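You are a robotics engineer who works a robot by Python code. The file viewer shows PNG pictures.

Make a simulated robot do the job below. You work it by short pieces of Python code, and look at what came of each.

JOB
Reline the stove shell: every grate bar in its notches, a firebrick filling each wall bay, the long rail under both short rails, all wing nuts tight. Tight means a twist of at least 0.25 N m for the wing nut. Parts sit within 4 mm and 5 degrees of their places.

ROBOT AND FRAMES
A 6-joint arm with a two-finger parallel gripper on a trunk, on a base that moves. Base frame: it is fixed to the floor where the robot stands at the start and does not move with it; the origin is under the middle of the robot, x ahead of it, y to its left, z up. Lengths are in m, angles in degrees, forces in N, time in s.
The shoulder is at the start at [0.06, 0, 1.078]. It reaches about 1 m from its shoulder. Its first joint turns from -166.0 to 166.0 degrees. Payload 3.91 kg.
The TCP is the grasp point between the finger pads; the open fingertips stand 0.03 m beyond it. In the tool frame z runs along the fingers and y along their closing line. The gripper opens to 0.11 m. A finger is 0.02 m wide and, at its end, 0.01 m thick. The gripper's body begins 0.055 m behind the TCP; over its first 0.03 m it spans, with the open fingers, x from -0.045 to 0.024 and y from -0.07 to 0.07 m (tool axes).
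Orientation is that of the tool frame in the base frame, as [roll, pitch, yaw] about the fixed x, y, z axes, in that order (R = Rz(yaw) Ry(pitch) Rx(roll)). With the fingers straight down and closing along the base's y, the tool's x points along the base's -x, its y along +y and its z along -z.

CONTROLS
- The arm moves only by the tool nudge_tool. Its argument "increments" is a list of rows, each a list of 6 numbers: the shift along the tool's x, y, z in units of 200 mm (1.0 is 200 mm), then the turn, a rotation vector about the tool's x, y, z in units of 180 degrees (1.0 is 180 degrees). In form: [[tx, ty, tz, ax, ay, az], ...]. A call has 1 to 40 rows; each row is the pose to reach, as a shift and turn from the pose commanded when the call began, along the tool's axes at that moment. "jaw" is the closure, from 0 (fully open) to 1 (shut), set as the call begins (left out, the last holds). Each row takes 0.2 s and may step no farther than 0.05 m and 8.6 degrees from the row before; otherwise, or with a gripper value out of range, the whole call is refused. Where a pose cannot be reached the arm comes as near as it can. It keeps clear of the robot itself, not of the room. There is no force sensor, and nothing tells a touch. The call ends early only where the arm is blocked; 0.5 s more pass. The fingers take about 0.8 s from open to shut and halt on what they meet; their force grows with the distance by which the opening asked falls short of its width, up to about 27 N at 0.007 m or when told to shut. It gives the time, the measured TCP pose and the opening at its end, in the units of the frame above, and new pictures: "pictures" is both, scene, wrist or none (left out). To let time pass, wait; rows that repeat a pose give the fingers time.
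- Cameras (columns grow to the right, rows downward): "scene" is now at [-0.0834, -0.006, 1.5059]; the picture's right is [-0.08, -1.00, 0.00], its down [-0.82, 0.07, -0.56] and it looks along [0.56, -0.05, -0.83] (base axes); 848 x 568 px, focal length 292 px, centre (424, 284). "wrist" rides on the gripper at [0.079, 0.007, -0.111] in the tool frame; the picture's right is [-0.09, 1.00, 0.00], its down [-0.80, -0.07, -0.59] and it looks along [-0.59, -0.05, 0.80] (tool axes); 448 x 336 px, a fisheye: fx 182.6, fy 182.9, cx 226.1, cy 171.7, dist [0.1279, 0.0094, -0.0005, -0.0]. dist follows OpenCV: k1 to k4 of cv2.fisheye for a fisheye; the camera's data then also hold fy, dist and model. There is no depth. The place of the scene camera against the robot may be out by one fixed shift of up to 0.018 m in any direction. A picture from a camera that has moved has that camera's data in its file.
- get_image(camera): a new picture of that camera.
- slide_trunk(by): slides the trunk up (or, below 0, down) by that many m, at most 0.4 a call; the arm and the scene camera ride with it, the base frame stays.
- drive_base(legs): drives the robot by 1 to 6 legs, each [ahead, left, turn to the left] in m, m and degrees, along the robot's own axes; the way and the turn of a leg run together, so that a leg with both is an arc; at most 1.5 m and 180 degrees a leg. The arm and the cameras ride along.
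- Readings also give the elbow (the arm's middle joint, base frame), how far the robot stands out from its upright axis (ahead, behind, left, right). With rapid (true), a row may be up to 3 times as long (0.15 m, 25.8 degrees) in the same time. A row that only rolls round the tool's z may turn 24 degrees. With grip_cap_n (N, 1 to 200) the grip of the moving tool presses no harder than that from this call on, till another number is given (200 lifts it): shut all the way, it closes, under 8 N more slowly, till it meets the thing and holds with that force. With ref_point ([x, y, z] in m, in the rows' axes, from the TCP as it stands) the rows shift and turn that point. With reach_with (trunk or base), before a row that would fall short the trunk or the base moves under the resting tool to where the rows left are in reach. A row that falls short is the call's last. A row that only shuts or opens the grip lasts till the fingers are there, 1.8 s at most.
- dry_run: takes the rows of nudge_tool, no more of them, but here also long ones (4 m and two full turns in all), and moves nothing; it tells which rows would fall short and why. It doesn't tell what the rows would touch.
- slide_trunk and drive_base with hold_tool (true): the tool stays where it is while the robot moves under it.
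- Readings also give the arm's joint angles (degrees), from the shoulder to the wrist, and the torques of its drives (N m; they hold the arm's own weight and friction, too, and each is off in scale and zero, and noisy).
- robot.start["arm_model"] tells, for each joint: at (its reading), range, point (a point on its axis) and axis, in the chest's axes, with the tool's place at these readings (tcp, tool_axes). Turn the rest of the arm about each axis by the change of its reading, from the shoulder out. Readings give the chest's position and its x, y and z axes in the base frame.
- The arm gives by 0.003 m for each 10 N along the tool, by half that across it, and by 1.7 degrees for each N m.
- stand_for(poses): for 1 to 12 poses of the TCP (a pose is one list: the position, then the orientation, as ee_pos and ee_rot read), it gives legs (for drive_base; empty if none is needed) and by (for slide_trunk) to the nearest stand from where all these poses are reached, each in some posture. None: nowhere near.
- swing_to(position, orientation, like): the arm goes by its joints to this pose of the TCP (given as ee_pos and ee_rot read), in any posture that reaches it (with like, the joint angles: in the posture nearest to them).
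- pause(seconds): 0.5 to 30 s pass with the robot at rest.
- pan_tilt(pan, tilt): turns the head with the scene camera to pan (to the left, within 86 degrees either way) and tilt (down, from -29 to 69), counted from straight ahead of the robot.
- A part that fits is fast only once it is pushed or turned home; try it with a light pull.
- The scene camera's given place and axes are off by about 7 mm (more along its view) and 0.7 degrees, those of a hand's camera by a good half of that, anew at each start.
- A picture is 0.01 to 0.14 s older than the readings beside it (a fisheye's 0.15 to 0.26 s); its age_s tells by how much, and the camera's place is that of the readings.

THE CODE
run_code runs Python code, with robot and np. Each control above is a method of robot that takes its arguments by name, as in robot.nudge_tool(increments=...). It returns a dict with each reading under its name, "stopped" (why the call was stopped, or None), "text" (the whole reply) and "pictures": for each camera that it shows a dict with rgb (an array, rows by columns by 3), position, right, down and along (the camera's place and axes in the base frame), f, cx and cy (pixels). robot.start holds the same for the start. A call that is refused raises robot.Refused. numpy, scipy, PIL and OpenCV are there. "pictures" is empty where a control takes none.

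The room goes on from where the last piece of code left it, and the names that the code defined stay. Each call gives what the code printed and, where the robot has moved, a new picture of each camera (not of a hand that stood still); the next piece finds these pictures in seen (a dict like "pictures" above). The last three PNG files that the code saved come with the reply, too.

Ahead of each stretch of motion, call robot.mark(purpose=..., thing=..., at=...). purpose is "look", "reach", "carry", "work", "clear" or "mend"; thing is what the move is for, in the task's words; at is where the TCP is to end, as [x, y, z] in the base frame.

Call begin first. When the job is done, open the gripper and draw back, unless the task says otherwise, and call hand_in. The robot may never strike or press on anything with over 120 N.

Request:
begin()

```text
The code runs in /workdir/runs/start0.
time: 0.0
ee_pos: [0.4653, 0.1939, 1.1655]
ee_rot: [180.0, 0.0, 180.0]
grip_width: 0.11
joint angles: [-33.8, 20.4, 0.0, 82.2, 0.0, 77.4, 33.8]
joint torques: [-0.01, -17.05, -1.37, -9.28, -1.12, -0.15, -0.03]
elbow: [0.1432, 0.0555, 1.4983]
trunk travel left (down, up): [-0.493, 0.047]
robot x, y, heading: [0.0018, -0.0032, -0.0]
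stands out: [0.515, 0.28, 0.298, 0.28]
chest position: [0.0012, 0.0015, 1.0774]
chest axes: [[1.0, 0.0, -0.0006], [0.0, 1.0, -0.0006], [0.0006, 0.0006, 1.0]]
head pan, tilt: [-4.6, 55.8]
at 0 s; pictures: scene, wrist
```

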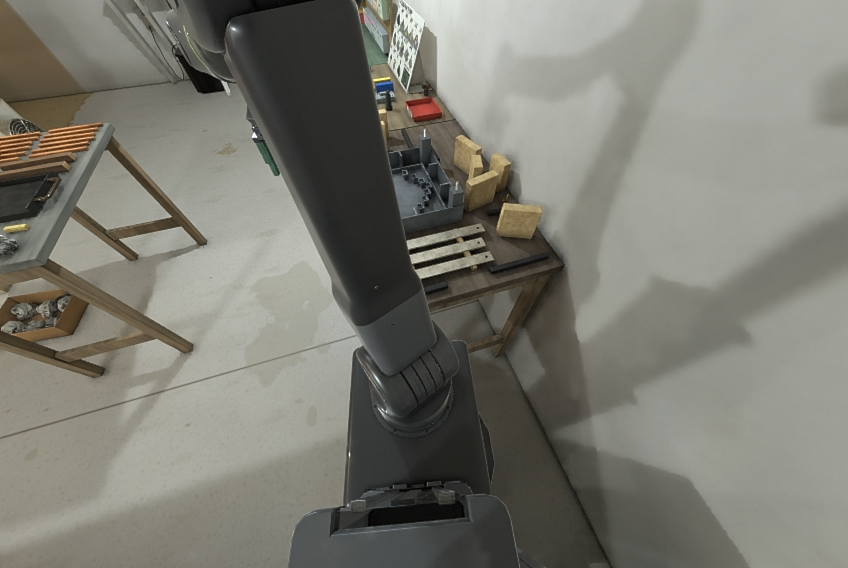

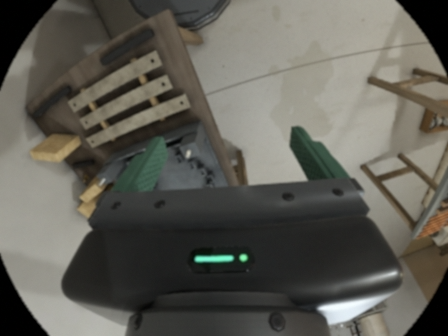

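```python
import cv2, json
from PIL import Image
s=robot.start
for k,v in s.items():
    if k!='pictures': print(k,':',v)
for c,p in s['pictures'].items():
    print(c,{k:v for k,v in p.items() if k!='rgb'})
def crop(p,x0,y0,x1,y1,sc,name):
    im=Image.fromarray(p['rgb'][y0:y1,x0:x1]).resize((int((x1-x0)*sc),int((y1-y0)*sc)),Image.BICUBIC)
    im.save(name)
crop(s['pictures']['scene'],360,60,600,340,4,'a.png')
crop(s['pictures']['wrist'],0,0,280,240,4,'b.png')
```

```text
stopped : None
text : time: 0.0
ee_pos: [0.4653, 0.1939, 1.1655]
ee_rot: [180.0, 0.0, 180.0]
grip_width: 0.11
joint angles: [-33.8, 20.4, 0.0, 82.2, 0.0, 77.4, 33.8]
joint torques: [-0.01, -17.05, -1.37, -9.28, -1.12, -0.15, -0.03]
elbow: [0.1432, 0.0555, 1.4983]
trunk travel left (down, up): [-0.493, 0.047]
robot x, y, heading: [0.0018, -0.0032, -0.0]
stands out: [0.515, 0.28, 0.298, 0.28]
chest position: [0.0012, 0.0015, 1.0774]
chest axes: [[1.0, 0.0, -0.0006], [0.0, 1.0, -0.0006], [0.0006, 0.0006, 1.0]]
head pan, tilt: [-4.6, 55.8]
time : 0.0
ee_pos : [0.4653, 0.1939, 1.1655]
ee_rot : [180.0, 0.0, 180.0]
grip_width : 0.11
joint angles : [-33.8, 20.4, 0.0, 82.2, 0.0, 77.4, 33.8]
joint torques : [-0.01, -17.05, -1.37, -9.28, -1.12, -0.15, -0.03]
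elbow : [0.1432, 0.0555, 1.4983]
trunk travel left (down, up) : [-0.493, 0.047]
robot x, y, heading : [0.0018, -0.0032, -0.0]
stands out : [0.515, 0.28, 0.298, 0.28]
chest position : [0.0012, 0.0015, 1.0774]
chest axes : [[1.0, 0.0, -0.0006], [0.0, 1.0, -0.0006], [0.0006, 0.0006, 1.0]]
head pan, tilt : [-4.6, 55.8]
arm_model : {'at': [-33.77, 20.36, 0.0, 82.22, 0.0, 77.42, 33.77], 'range': [[-164.0, 164.0], [-84.0, 118.0], [0.0, 0.0], [2.0, 152.0], [-164.0, 164.0], [-115.0, 115.0], [-172.0, 172.0]], 'point': [[0.0594, -0.0006, -0.1798], [0.0593, -0.0007, 0.0002], [0.0966, 0.0242, 0.1211], [0.1445, 0.0561, 0.4208], [0.2289, 0.1126, 0.347], [0.4637, 0.1913, 0.2939], [0.4638, 0.1914, 0.2239]], 'axis': [[0.0006, 0.0006, -1.0], [-0.5558, 0.8313, 0.0002], [0.0, 0.0, 0.0], [-0.5558, 0.8313, 0.0002], [0.8115, 0.5426, -0.217], [-0.5559, 0.8313, 0.0001], [0.0006, 0.0006, -1.0]], 'slides': [False, False, False, False, False, False, False], 'tcp': [0.4639, 0.1915, 0.0889], 'tool_axes': [[-1.0, 0.0, -0.0006], [0.0, 1.0, 0.0006], [0.0006, 0.0006, -1.0]]}
scene {'position': array([-0.0834, -0.006 ,  1.5059]), 'right': array([-8.060e-02, -9.967e-01,  7.000e-04]), 'down': array([-0.8248,  0.0663, -0.5616]), 'along': array([ 0.5597, -0.0459, -0.8274]), 'f': 291.7, 'cx': 424.0, 'cy': 284.0, 'age_s': 0.044}
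wrist {'position': array([0.3867, 0.1981, 1.2762]), 'right': array([ 0.0886,  0.996 , -0.0012]), 'down': array([ 0.8016, -0.0706,  0.5937]), 'along': array([ 0.5912, -0.0536, -0.8047]), 'f': 182.6, 'cx': 226.1, 'cy': 171.7, 'fy': 182.9, 'dist': array([ 0.1279,  0.0094, -0.0005, -0.    ]), 'model': 'fisheye', 'age_s': 0.225}
at 0 s; pictures: a.png, b.png
```

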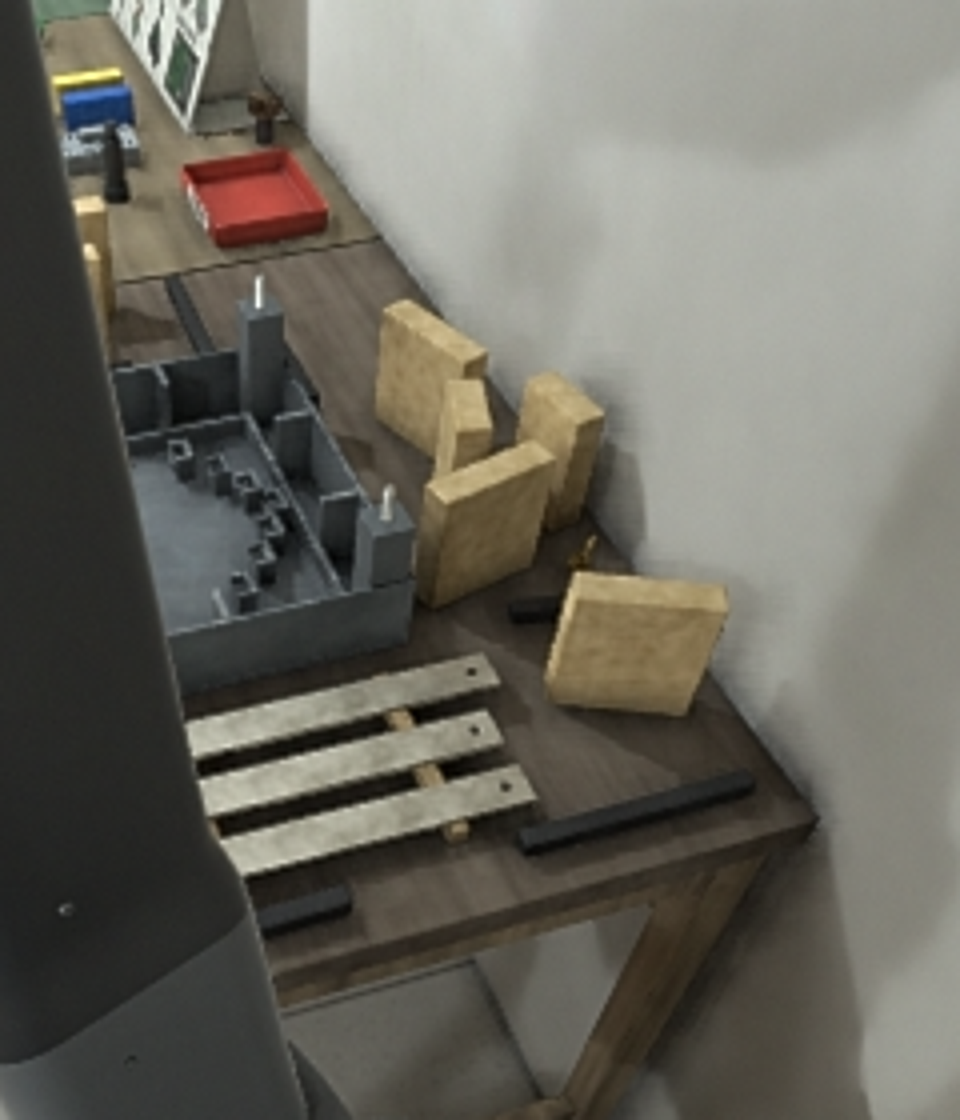

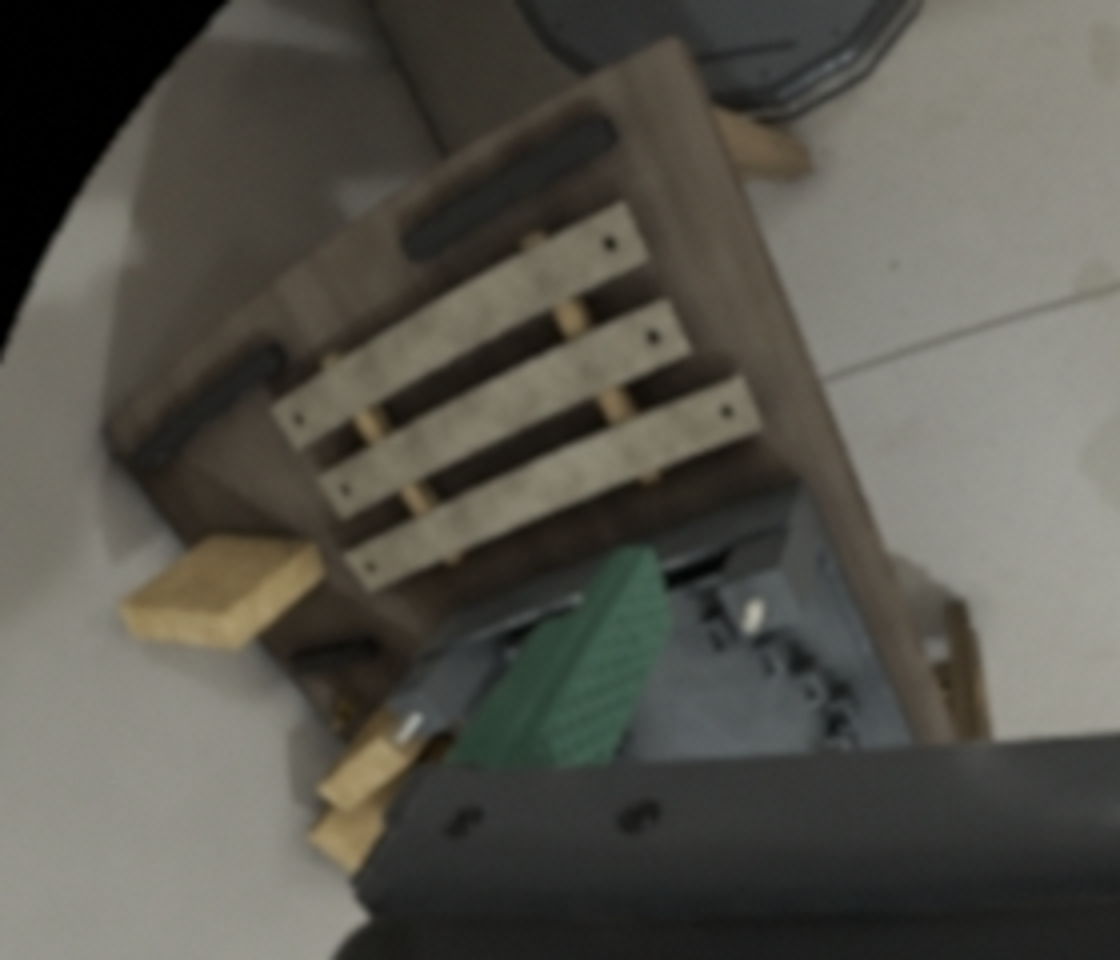

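```python
lib = r'''
import numpy as np, cv2
from PIL import Image, ImageDraw
from scipy.spatial.transform import Rotation as Rot
def camR(p): 
    M=np.array([p['right'],p['down'],p['along']],float)
    u,s,vt=np.linalg.svd(M); return u@vt
def ray(p,u,v):
    x=(u-p['cx'])/p['f']; y=(v-p['cy'])/p.get('fy',p['f'])
    if p.get('model')=='fisheye':
        td=np.hypot(x,y); k=p['dist']; t=td
        for i in range(20):
            t2=t*t
            t-= (t*(1+k[0]*t2+k[1]*t2**2+k[2]*t2**3+k[3]*t2**4)-td)/(1+3*k[0]*t2+5*k[1]*t2**2+7*k[2]*t2**3+9*k[3]*t2**4)
        d=np.array([np.sin(t)*x/max(td,1e-9),np.sin(t)*y/max(td,1e-9),np.cos(t)])
    else:
        d=np.array([x,y,1.]); d/=np.linalg.norm(d)
    return np.array(p['position'],float), camR(p).T@d
def proj(p,X):
    X=np.asarray(X,float); c=(X-p['position'])@camR(p).T
    if p.get('model')=='fisheye':
        r=np.hypot(c[...,0],c[...,1]); t=np.arctan2(r,c[...,2]); k=p['dist']; t2=t*t
        td=t*(1+k[0]*t2+k[1]*t2**2+k[2]*t2**3+k[3]*t2**4); s=td/np.maximum(r,1e-9)
        return np.stack([p['cx']+p['f']*c[...,0]*s,p['cy']+p['fy']*c[...,1]*s],-1)
    return np.stack([p['cx']+p['f']*c[...,0]/c[...,2],p['cy']+p['f']*c[...,1]/c[...,2]],-1)
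def onz(p,u,v,z):
    o,d=ray(p,u,v); return o+d*(z-o[2])/d[2]
def tri(obs):
    A=np.zeros((3,3));b=np.zeros(3);rs=[]
    for p,u,v in obs:
        o,d=ray(p,u,v);M=np.eye(3)-np.outer(d,d);A+=M;b+=M@o;rs.append((o,M))
    X=np.linalg.solve(A,b); return X,[round(float(np.linalg.norm(M@(X-o))),4) for o,M in rs]
'''
open('lib0.py','w').write(lib); exec(lib)
np.set_printoptions(precision=4,suppress=True,linewidth=160)
S0=s['pictures']['scene'];W0=s['pictures']['wrist']
def sc(x,y): return (360+(x+.5)/4-.5,60+(y+.5)/4-.5)
def wc(x,y): return ((x+.5)/4-.5,(y+.5)/4-.5)
for n,a,b in [('corner',(817,820),(105,428)),('h1',(505,787),(298,418)),('h2',(474,731),(346,489)),('h3',(472,672),(371,567)),('stud',(389,487),(405,738))]:
    print(n,tri([(S0,*sc(*a)),(W0,*wc(*b))]))
```

```text
corner (array([ 0.417 , -0.4651,  0.8093]), [0.0072, 0.0072])
h1 (array([ 0.4494, -0.2305,  0.835 ]), [0.005, 0.005])
h2 (array([ 0.5066, -0.218 ,  0.8333]), [0.0057, 0.0057])
h3 (array([ 0.5694, -0.2284,  0.8326]), [0.0058, 0.0058])
stud (array([ 0.646 , -0.1615,  0.9506]), [0.0078, 0.0078])
at 0 s; pictures: none, as the robot has not moved
```

```python
lib2=r'''
def ortho(p,z,x0,x1,y0,y1,res=0.001,grid=0.1,T=None,name=None,gain=1.0):
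    # picture: up = +x, left = +y  (in frame T: 4x4 local->base)
    xs=np.arange(x1,x0,-res); ys=np.arange(y1,y0,-res)
    X,Y=np.meshgrid(xs,ys,indexing='ij'); P=np.stack([X,Y,np.full_like(X,z)],-1)
    if T is not None: P=P@T[:3,:3].T+T[:3,3]
    uv=proj(p,P).astype(np.float32)
    im=cv2.remap(p['rgb'],uv[...,0],uv[...,1],cv2.INTER_CUBIC)
    im=np.clip(im.astype(float)*gain,0,255).astype(np.uint8)
    im=Image.fromarray(im); d=ImageDraw.Draw(im,'RGBA')
    if grid:
        for x in np.arange(np.ceil(x0/grid)*grid,x1,grid):
            r=(x1-x)/res; d.line([(0,r),(im.width,r)],fill=(0,255,255,70)); d.text((2,r),'%.2f'%x,fill=(255,255,0))
        for y in np.arange(np.ceil(y0/grid)*grid,y1,grid):
            c=(y1-y)/res; d.line([(c,0),(c,im.height)],fill=(0,255,255,70)); d.text((c,2),'%.2f'%y,fill=(255,255,0))
    if name: im.save(name)
    return im
def crop(p,x0,y0,x1,y1,sc,name,gain=1.0,gamma=1.0):
    a=p['rgb'][y0:y1,x0:x1].astype(float)
    a=np.clip(255*(a*gain/255)**gamma,0,255).astype(np.uint8)
    im=Image.fromarray(a).resize((int((x1-x0)*sc),int((y1-y0)*sc)),Image.BICUBIC)
    if name: im.save(name)
    return im
'''
open('lib1.py','w').write(lib2); exec(lib2)
ortho(S0,0.81,0.1,1.7,-0.7,0.7,0.0015,name='a.png')
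ortho(W0,0.81,0.1,1.2,-0.7,0.5,0.0015,name='b.png')
ortho(S0,0.0,-0.5,2.5,-1,2.5,0.004,grid=0.5,name='c.png')
```

```text
at 0 s; pictures: a.png, b.png, c.png
```

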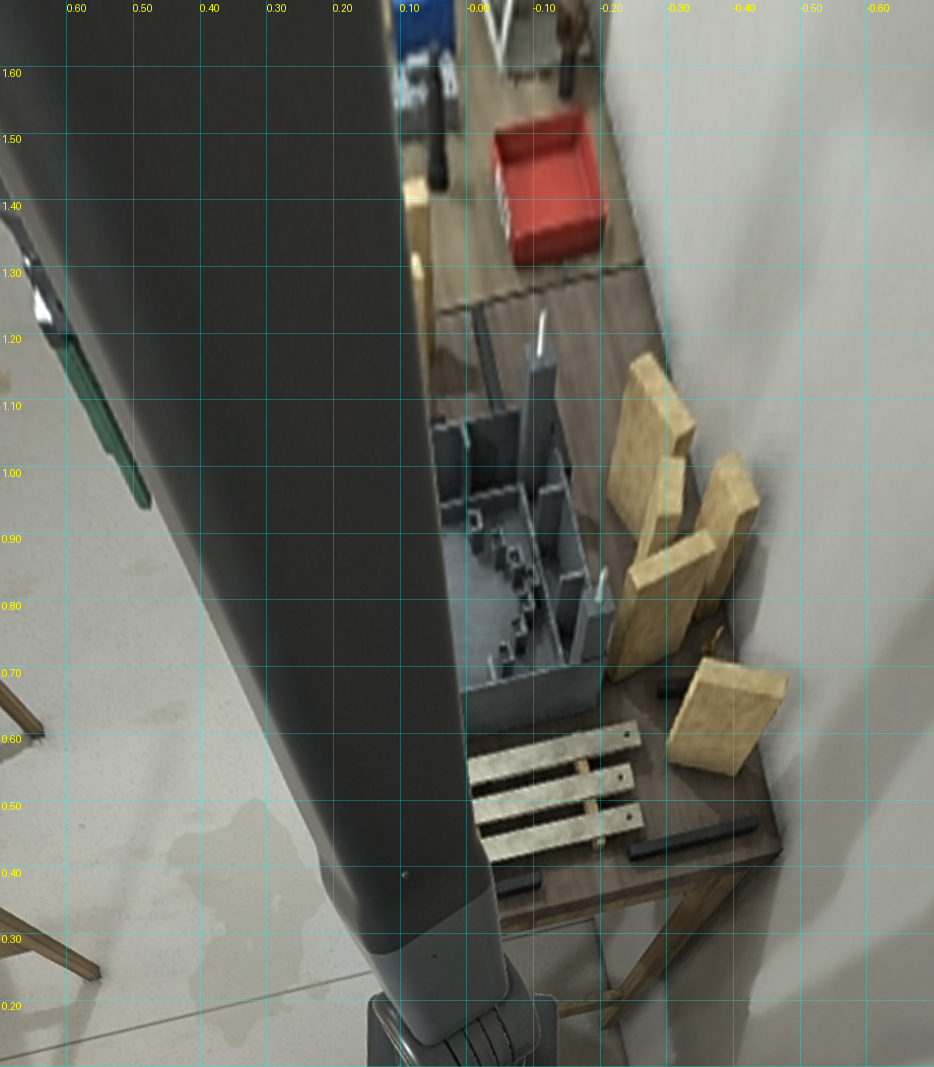

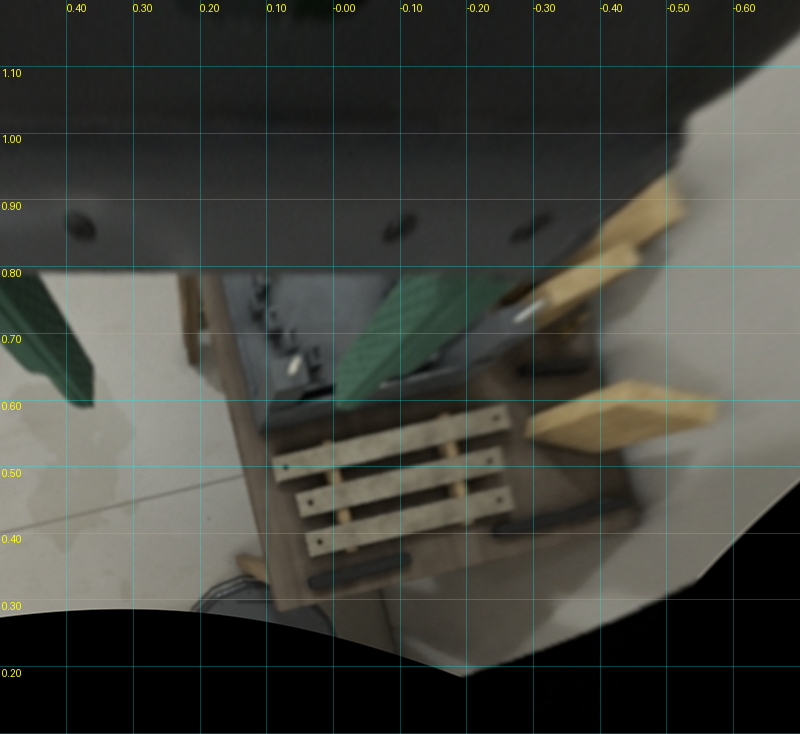

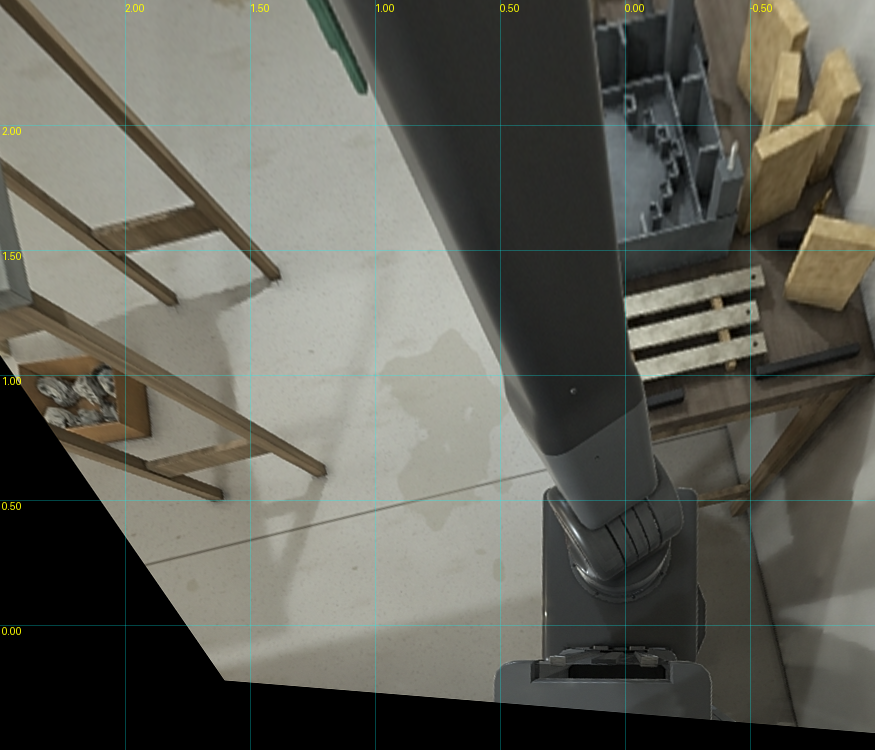

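```python
import time, pickle
LOG=[]
def keep(r,tag=''):
    for c,p in r.get('pictures',{}).items():
        LOG.append(dict(cam=c,p=p,tag=tag,r={k:v for k,v in r.items() if k not in('pictures','text')}))
    return r
keep(s,'start')
robot.mark(purpose='reach',thing='stove shell',at=[0.465,0.56,1.165])
r=keep(robot.drive_base(legs=[[0,0.37,0]]),'leg1'); print(r['text'])
r2=keep(robot.get_image(camera='wrist'),'leg1'); print(r2['text'])
S1=r['pictures']['scene']; W1=r2['pictures']['wrist']
crop(S1,400,100,720,380,4,'a.png')
```

```text
time: 2.7
ee_pos: [0.4646, 0.5711, 1.1654]
ee_rot: [-179.9, -0.1, -179.7]
grip_width: 0.11
joint angles: [-33.8, 20.4, 0.0, 82.1, 0.0, 77.5, 33.8]
joint torques: [-0.4, -16.69, -1.26, -9.81, -1.13, -0.1, -0.03]
elbow: [0.1426, 0.4366, 1.4977]
trunk travel left (down, up): [-0.493, 0.047]
robot x, y, heading: [0.0015, 0.376, 0.3]
stands out: [0.516, 0.28, 0.299, 0.28]
chest position: [-0.0001, 0.3762, 1.0778]
chest axes: [[1.0, 0.0047, -0.0006], [-0.0047, 1.0, -0.0008], [0.0006, 0.0008, 1.0]]
head pan, tilt: [-4.6, 55.8]
taken
at 3 s; pictures: scene, wrist, a.png
```

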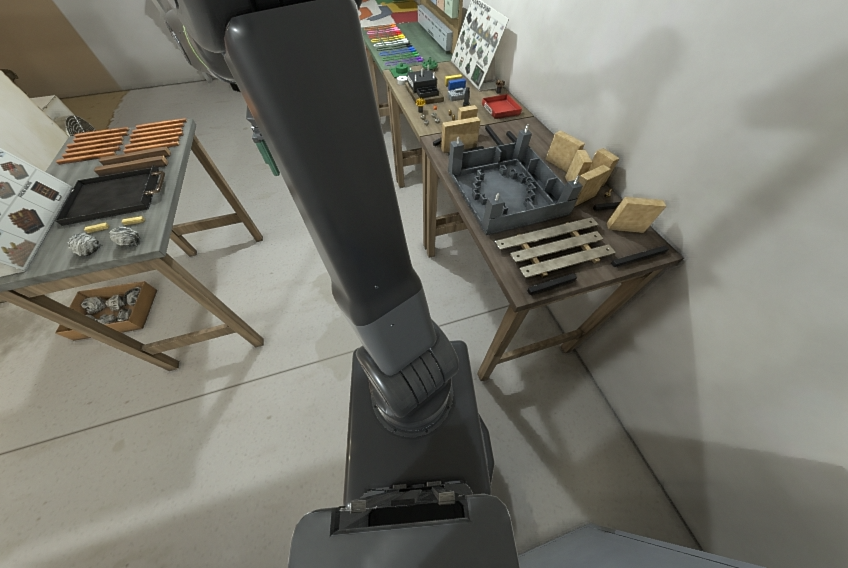

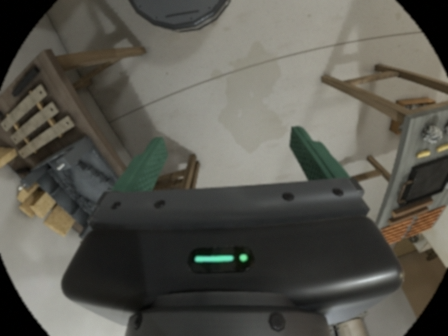

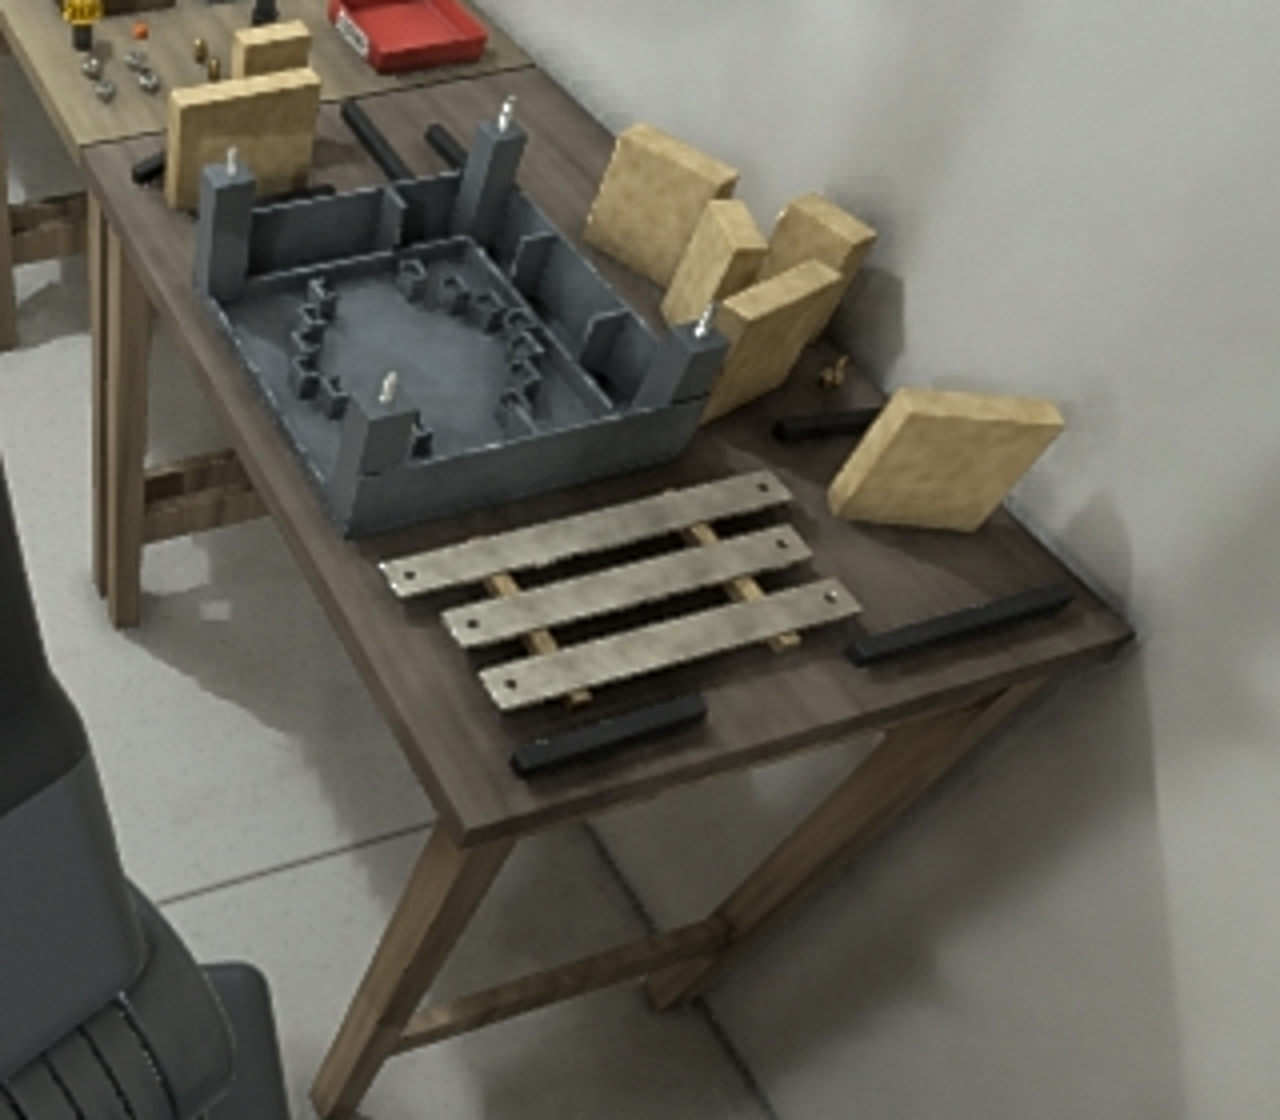

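```python
def s1(x,y): return (400+(x+.5)/4-.5,100+(y+.5)/4-.5)
for n,a,b in [('corner',(817,820),(1135,633)),('h1',(505,787),(830,597)),('h2',(474,731),(782,545)),('h3',(472,672),(763,487)),('stud',(389,487),(712,305)),('stud2',(260,277),(511,98)),('farcorner',(382,238),(538,66))]:
    print(n,tri([(S0,*sc(*a)),(S1,*s1(*b))]))
for a in [(465,830),(1135,633),(538,66),(80,147)]: print(onz(S1,*s1(*a),0.81))
ortho(S1,0.81,0.2,1.5,-0.6,0.5,0.0012,name='a.png')
```

```text
corner (array([ 0.4268, -0.4742,  0.8058]), [0.0002, 0.0002])
h1 (array([ 0.4649, -0.2386,  0.8232]), [0.0007, 0.0007])
h2 (array([ 0.5239, -0.2263,  0.8208]), [0.0001, 0.0001])
h3 (array([ 0.588 , -0.2365,  0.8212]), [0.0003, 0.0003])
stud (array([ 0.6663, -0.1679,  0.944 ]), [0.0003, 0.0003])
stud2 (array([ 0.976 , -0.0943,  0.9459]), [0.0011, 0.0011])
farcorner (array([ 1.3249, -0.2686,  0.8001]), [0.0001, 0.0001])
[0.2916 0.0882 0.81  ]
[ 0.4235 -0.469   0.81  ]
[ 1.3052 -0.2597  0.81  ]
[1.1695 0.2928 0.81  ]
at 3 s; pictures: a.png
```

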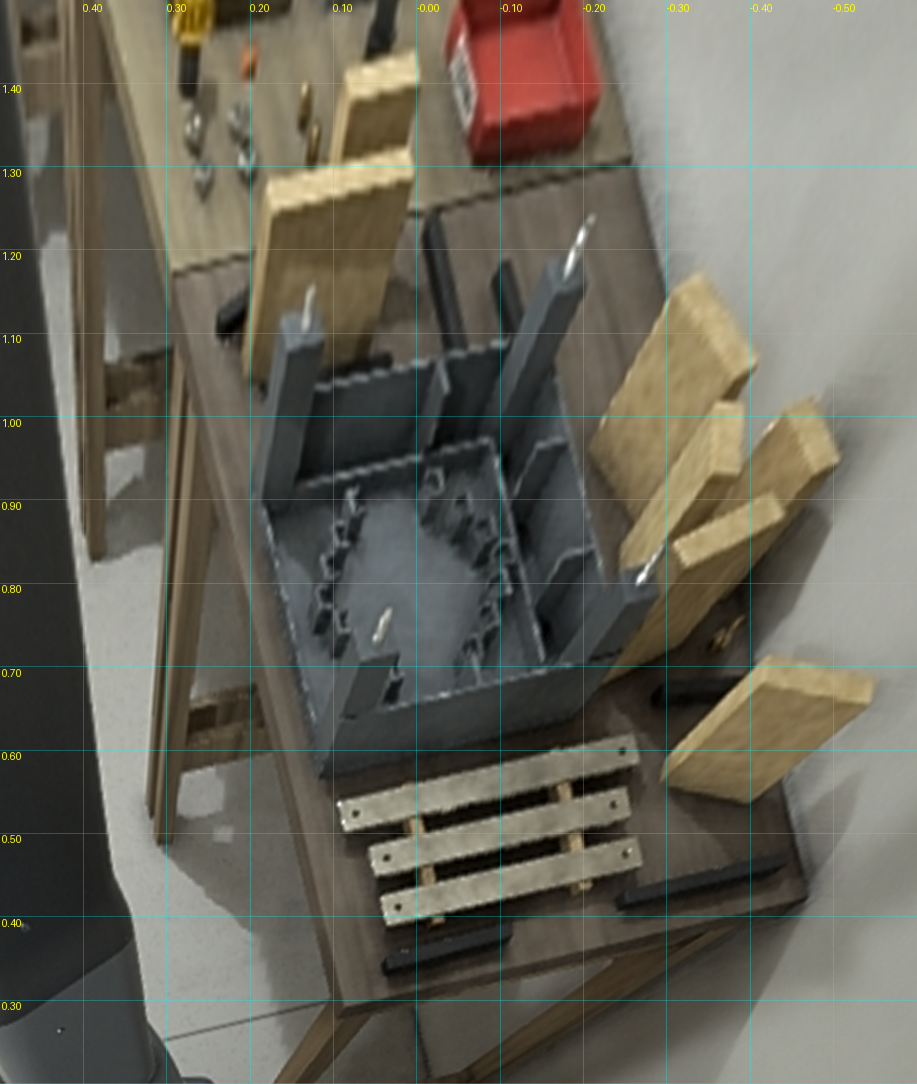

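```python
def leg_to(cur,goal):
    x,y,h=cur; gx,gy,gh=goal
    th=np.radians(gh-h); c,s_=np.cos(np.radians(h)),np.sin(np.radians(h))
    d=np.array([c*(gx-x)+s_*(gy-y),-s_*(gx-x)+c*(gy-y)])
    if abs(th)<1e-6: v=d
    else:
        A=np.array([[np.sin(th),-(1-np.cos(th))],[1-np.cos(th),np.sin(th)]])/th; v=np.linalg.solve(A,d)
    return [float(v[0]),float(v[1]),float(gh-h)]
leg=leg_to(r['robot x, y, heading'],(0.675,0.47,-22)); print(leg)
robot.mark(purpose='reach',thing='stove shell',at=[1.18,0.476,1.165])
r=keep(robot.drive_base(legs=[leg]),'leg2'); print(r['text'])
S2=r['pictures']['scene']
robot.mark(purpose='look',thing='stove shell',at=r['ee_pos'])
r=keep(robot.pan_tilt(pan=-55,tilt=48),'pan'); print(r['text'])
S3=r['pictures']['scene']
print({k:v for k,v in S3.items() if k!='rgb'})
Image.fromarray(S2['rgb']).save('a.png')
```

```text
[0.6478470105169454, 0.22048723028030817, -22.3]
time: 6.5
ee_pos: [1.1642, 0.5039, 1.1654]
ee_rot: [-179.8, 0.0, 159.7]
grip_width: 0.11
joint angles: [-33.8, 20.4, 0.0, 82.2, 0.0, 77.5, 33.8]
joint torques: [0.09, -16.29, -1.29, -10.04, -1.07, -0.28, -0.04]
elbow: [0.8166, 0.4856, 1.4945]
trunk travel left (down, up): [-0.493, 0.047]
robot x, y, heading: [0.6591, 0.4844, -20.7]
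stands out: [0.515, 0.28, 0.299, 0.28]
chest position: [0.6604, 0.4835, 1.0772]
chest axes: [[0.9376, -0.3478, -0.0001], [0.3478, 0.9376, -0.0006], [0.0003, 0.0005, 1.0]]
head pan, tilt: [-4.6, 55.8]
time: 8.0
ee_pos: [1.1639, 0.5027, 1.1661]
ee_rot: [-179.8, -0.1, 159.7]
grip_width: 0.11
joint angles: [-33.8, 20.4, 0.0, 82.1, 0.0, 77.5, 33.8]
joint torques: [-0.05, -17.06, -1.27, -10.09, -1.07, -0.18, 0.04]
elbow: [0.8166, 0.4856, 1.4945]
trunk travel left (down, up): [-0.493, 0.047]
robot x, y, heading: [0.6591, 0.4844, -20.6]
stands out: [0.515, 0.28, 0.299, 0.28]
chest position: [0.6609, 0.4833, 1.0771]
chest axes: [[0.9376, -0.3477, -0.0006], [0.3477, 0.9376, -0.0006], [0.0008, 0.0004, 1.0]]
head pan, tilt: [-54.8, 48.0]
{'position': array([0.5268, 0.4497, 1.5184]), 'right': array([-0.9668, -0.2555,  0.0009]), 'down': array([-0.1905,  0.7184, -0.6691]), 'along': array([ 0.1703, -0.647 , -0.7432]), 'f': 291.7, 'cx': 424.0, 'cy': 284.0, 'age_s': 0.034}
at 8 s; pictures: scene, wrist, a.png
```

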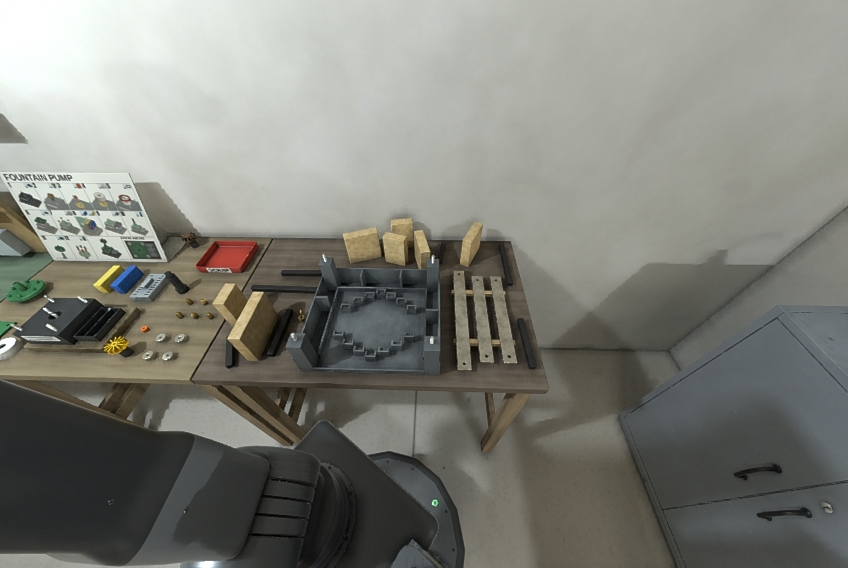

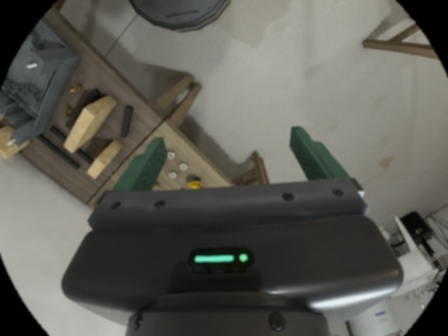

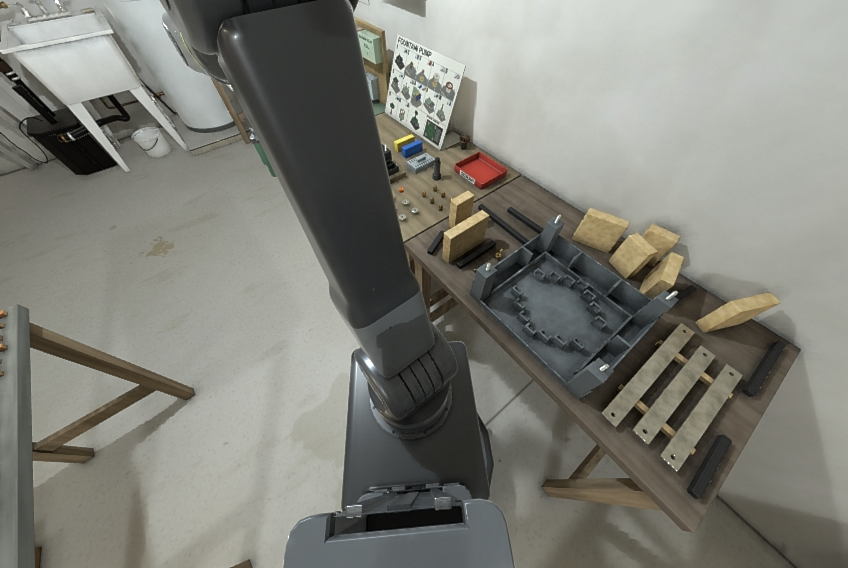

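```python
W3=seen['wrist']; LOG.append(dict(cam='wrist',p=W3,tag='pan',r=LOG[-1]['r']))
crop(S3,190,200,560,400,4,'a.png',gamma=0.8)
crop(S2,400,170,820,510,3.5,'b.png',gamma=0.8)
crop(W3,0,10,180,220,5,'c.png',gamma=0.8)
```

```text
at 8 s; pictures: a.png, b.png, c.png
```

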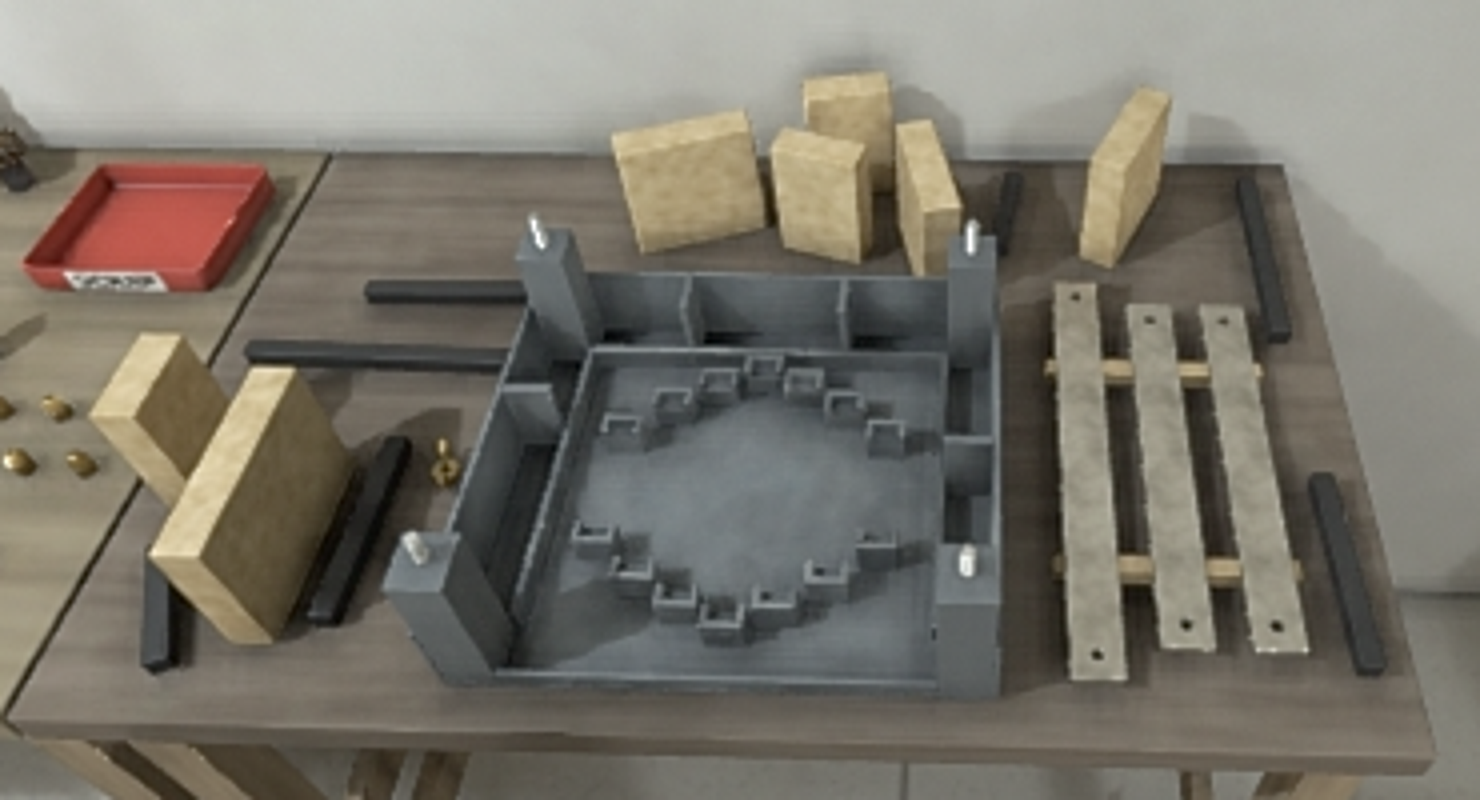

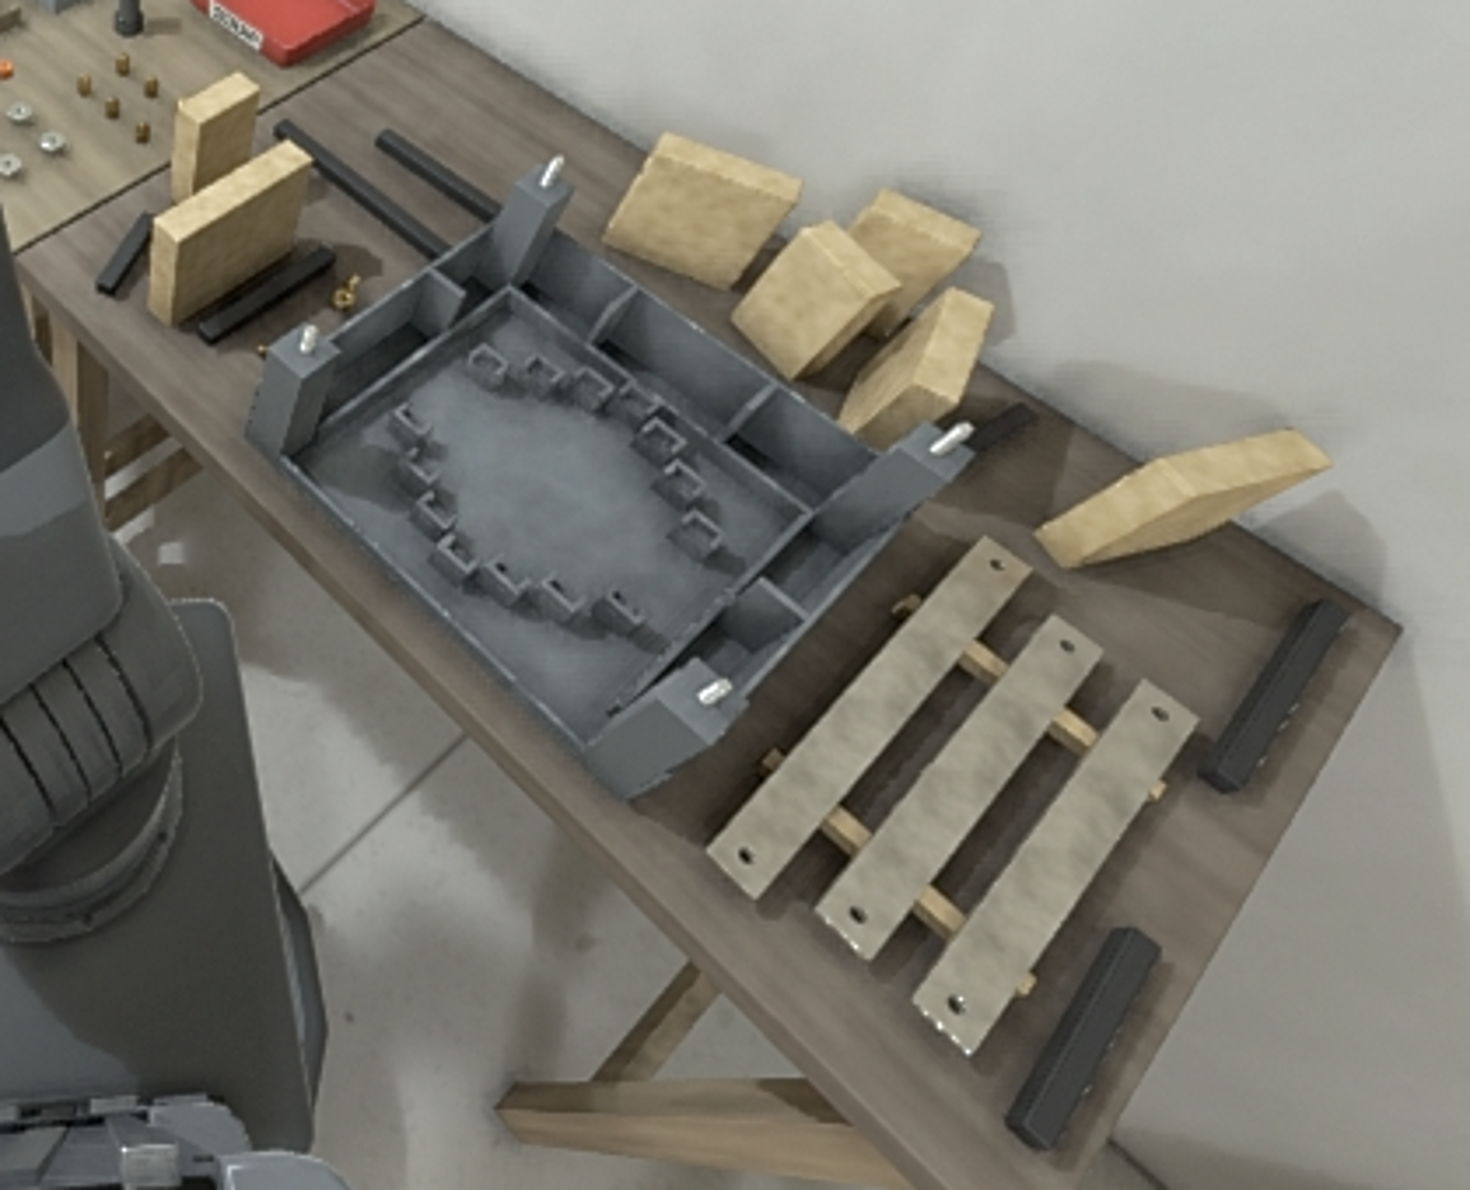

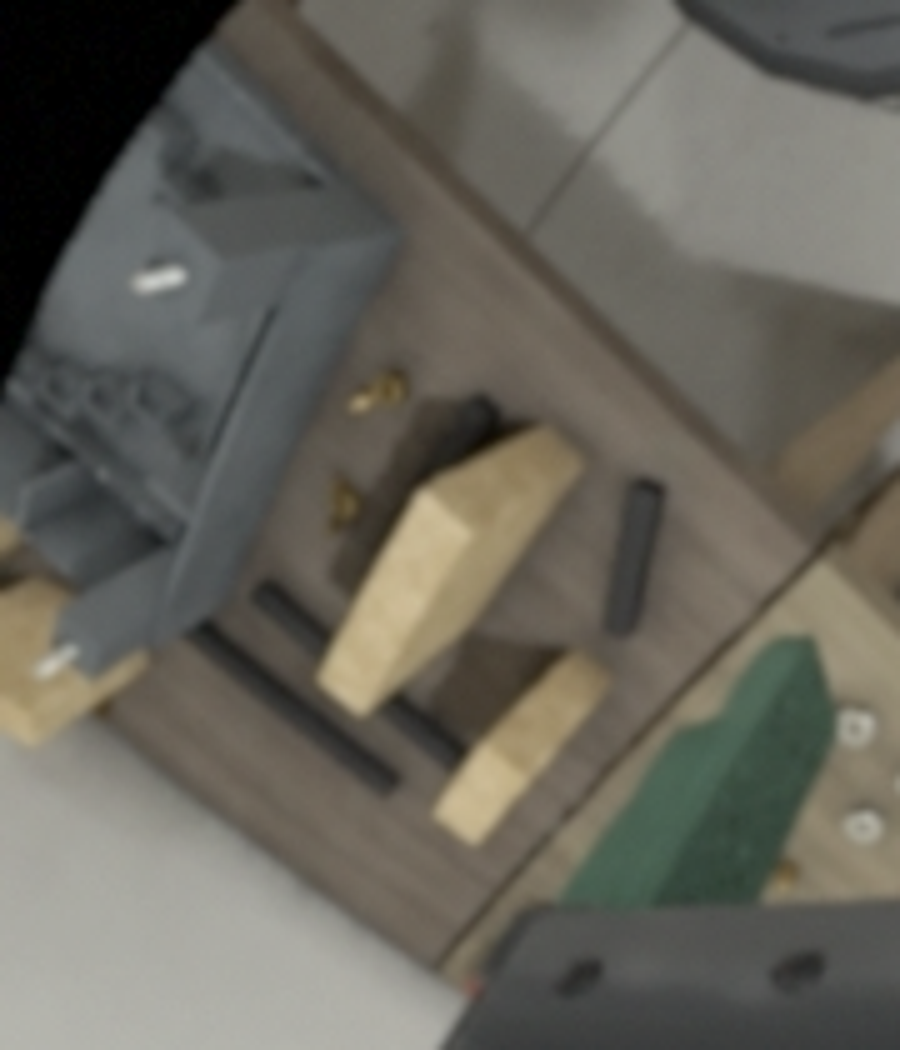

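```python
from scipy.optimize import least_squares
def s2(x,y): return (400+(x+.5)/3.5-.5,170+(y+.5)/3.5-.5)
def s3(x,y): return (190+(x+.5)/4-.5,200+(y+.5)/4-.5)
PTS={
 'tabBR':{0:sc(817,820),1:s1(1135,633),2:s2(1403,628),3:s3(1283,165)},
 'tabBL':{0:sc(382,238),1:s1(538,66),2:s2(424,17),3:s3(332,153)},
 'tabFR':{1:s1(465,830),3:s3(1435,757)},
 'tabFL':{1:s1(80,147),2:s2(14,257),3:s3(10,714)},
 'h1b':{0:sc(505,787),1:s1(830,597),2:s2(1160,713),3:s3(1223,321)},
 'h2b':{0:sc(474,731),1:s1(782,545),2:s2(1067,646),3:s3(1149,320)},
 'h3b':{0:sc(472,672),1:s1(763,487),2:s2(996,564),3:s3(1075,297)},
 'h1f':{1:s1(511,684),2:s2(956,1003),3:s3(1277,625)},
 'h2f':{1:s1(472,624),2:s2(857,914),3:s3(1186,624)},
 'h3f':{1:s1(409,576),2:s2(745,855),3:s3(1097,654)},
 'sBR':{0:sc(389,487),1:s1(711,308),2:s2(966,429),3:s3(972,226)},
 'sBL':{0:sc(260,279),1:s1(511,100),2:s2(558,161),3:s3(533,219)},
 'sFR':{1:s1(390,377),2:s2(722,686),3:s3(968,553)},
 'sFL':{1:s1(232,151),2:s2(311,332),3:s3(411,541)},
}
SS=[S0,S1,S2,S3]
def adj(p,d):
    # d: shift (camera axes), rotation (camera axes)
    q=dict(p); R=camR(p)
    q['position']=np.array(p['position'])+R.T@d[:3]
    R2=Rot.from_rotvec(d[3:6]).as_matrix().T@R
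    q['right'],q['down'],q['along']=R2
    return q
names=list(PTS); X0=np.array([tri([(SS[i],*uv) for i,uv in PTS[n].items()])[0] for n in names])
def res(x):
    d=x[:6]; e=x[6:30].reshape(4,6); X=x[30:].reshape(-1,3); out=[]
    C=[adj(SS[i],d+e[i]) for i in range(4)]
    for k,n in enumerate(names):
        for i,uv in PTS[n].items(): out+=list((proj(C[i],X[k])-uv)/0.4)
    out+=list(d[:3]/0.008)+list(d[3:]/0.008)+list((e[:,:3]/0.001).ravel())+list((e[:,3:]/0.002).ravel())
    return np.array(out)
o=least_squares(res,np.r_[np.zeros(30),X0.ravel()],loss='soft_l1')
print(o.x[:6],o.x[6:30].reshape(4,6),np.sqrt(np.mean(o.fun**2)))
XP=dict(zip(names,o.x[30:].reshape(-1,3)))
for n in names: print(n,XP[n])
SC=[adj(SS[i],o.x[:6]+o.x[6+6*i:12+6*i]) for i in range(4)]
for a,b in [('sBR','sBL'),('sFR','sFL'),('sBR','sFR'),('sBL','sFL'),('h1b','h1f'),('h2b','h2f'),('h3b','h3f'),('tabBR','tabBL'),('tabBR','tabFR')]:
    v=XP[a]-XP[b]; print(a,b,np.linalg.norm(v),np.degrees(np.arctan2(v[1],v[0])))
print(onz(SC[3],325,421,0.9))
```

```text
[ 0.0042 -0.0015  0.0003 -0.0029 -0.0068  0.0004] [[-0.0001  0.0001  0.     -0.0007  0.     -0.0001]
 [ 0.0001  0.      0.0001 -0.0004 -0.0002 -0.0002]
 [ 0.      0.      0.0002  0.0004 -0.0001  0.0006]
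 [ 0.     -0.0002 -0.0004  0.0004 -0.0001 -0.0003]] 0.4500824533119976
tabBR [ 0.4319 -0.4768  0.7958]
tabBL [ 1.3342 -0.2658  0.7891]
tabFR [0.2995 0.0833 0.7937]
tabFL [1.1911 0.2941 0.7941]
h1b [ 0.4683 -0.2385  0.8158]
h2b [ 0.5264 -0.2253  0.8147]
h3b [ 0.5907 -0.2353  0.8146]
h1f [0.4062 0.0283 0.8151]
h2f [0.4643 0.0428 0.815 ]
h3f [0.5178 0.0787 0.8133]
sBR [ 0.6638 -0.1649  0.9413]
sBL [ 0.9783 -0.0918  0.9388]
sFR [0.6008 0.1024 0.9405]
sFL [0.9138 0.1767 0.9393]
sBR sBL 0.3228981073386696 -166.9224018708256
sFR sFL 0.3217405612104705 -166.63170912986945
sBR sFR 0.2745754752553004 -76.73632518759642
sBL sFL 0.2762132698657254 -76.49797384053903
h1b h1f 0.2739515292986093 -76.898955781873
h2b h2f 0.27518902194529876 -76.96599958226079
h3b h3f 0.3223230853683383 -76.91976994860575
tabBR tabBL 0.9266512201565905 -166.8372795946535
tabBR tabFR 0.5756127816958676 -76.69579271956097
[0.7661 0.3201 0.9   ]
at 8 s; pictures: none, as the robot has not moved
```

```python
def mkT(x,y,h,z=0):
    T=np.eye(4); T[:3,:3]=Rot.from_euler('z',h,degrees=True).as_matrix(); T[:3,3]=[x,y,z]; return T
TT=mkT(0.7892,0.0056,-76.7)
def toT(P): return (np.asarray(P,float)-TT[:3,3])@TT[:3,:3]
def toB(P): return np.asarray(P,float)@TT[:3,:3].T+TT[:3,3]
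for n in names: print(n,toT(XP[n]))
print('robot',toT([0.6605,0.4835,0]),'corner',toT([0.7661,0.3201,0.9]))
ortho(SC[3],0.808,-0.25,0.45,-0.5,0.52,0.0007,T=TT,name='a.png',gain=1.3)
ortho(SC[2],0.808,-0.25,0.45,-0.5,0.52,0.0007,T=TT,name='b.png',gain=1.3)
ortho(SC[3],0.912,-0.25,0.45,-0.5,0.52,0.0007,T=TT,name='c.png',gain=1.0)
```

```text
tabBR [ 0.3873 -0.4587  0.7958]
tabBL [0.3895 0.468  0.7891]
tabFR [-0.1883 -0.4587  0.7937]
tabFL [-0.1883  0.4575  0.7941]
h1b [ 0.1637 -0.3685  0.8158]
h2b [ 0.1642 -0.3089  0.8147]
h3b [ 0.1887 -0.2486  0.8146]
h1f [-0.1102 -0.3675  0.8151]
h2f [-0.111  -0.3076  0.815 ]
h3f [-0.1336 -0.2473  0.8133]
sBR [ 0.1371 -0.1613  0.9413]
sBL [0.1383 0.1616 0.9388]
sFR [-0.1375 -0.1611  0.9405]
sFL [-0.1379  0.1606  0.9393]
robot [-0.4947 -0.0153  0.    ] corner [-0.3114  0.0499  0.9   ]
at 8 s; pictures: a.png, b.png, c.png
```

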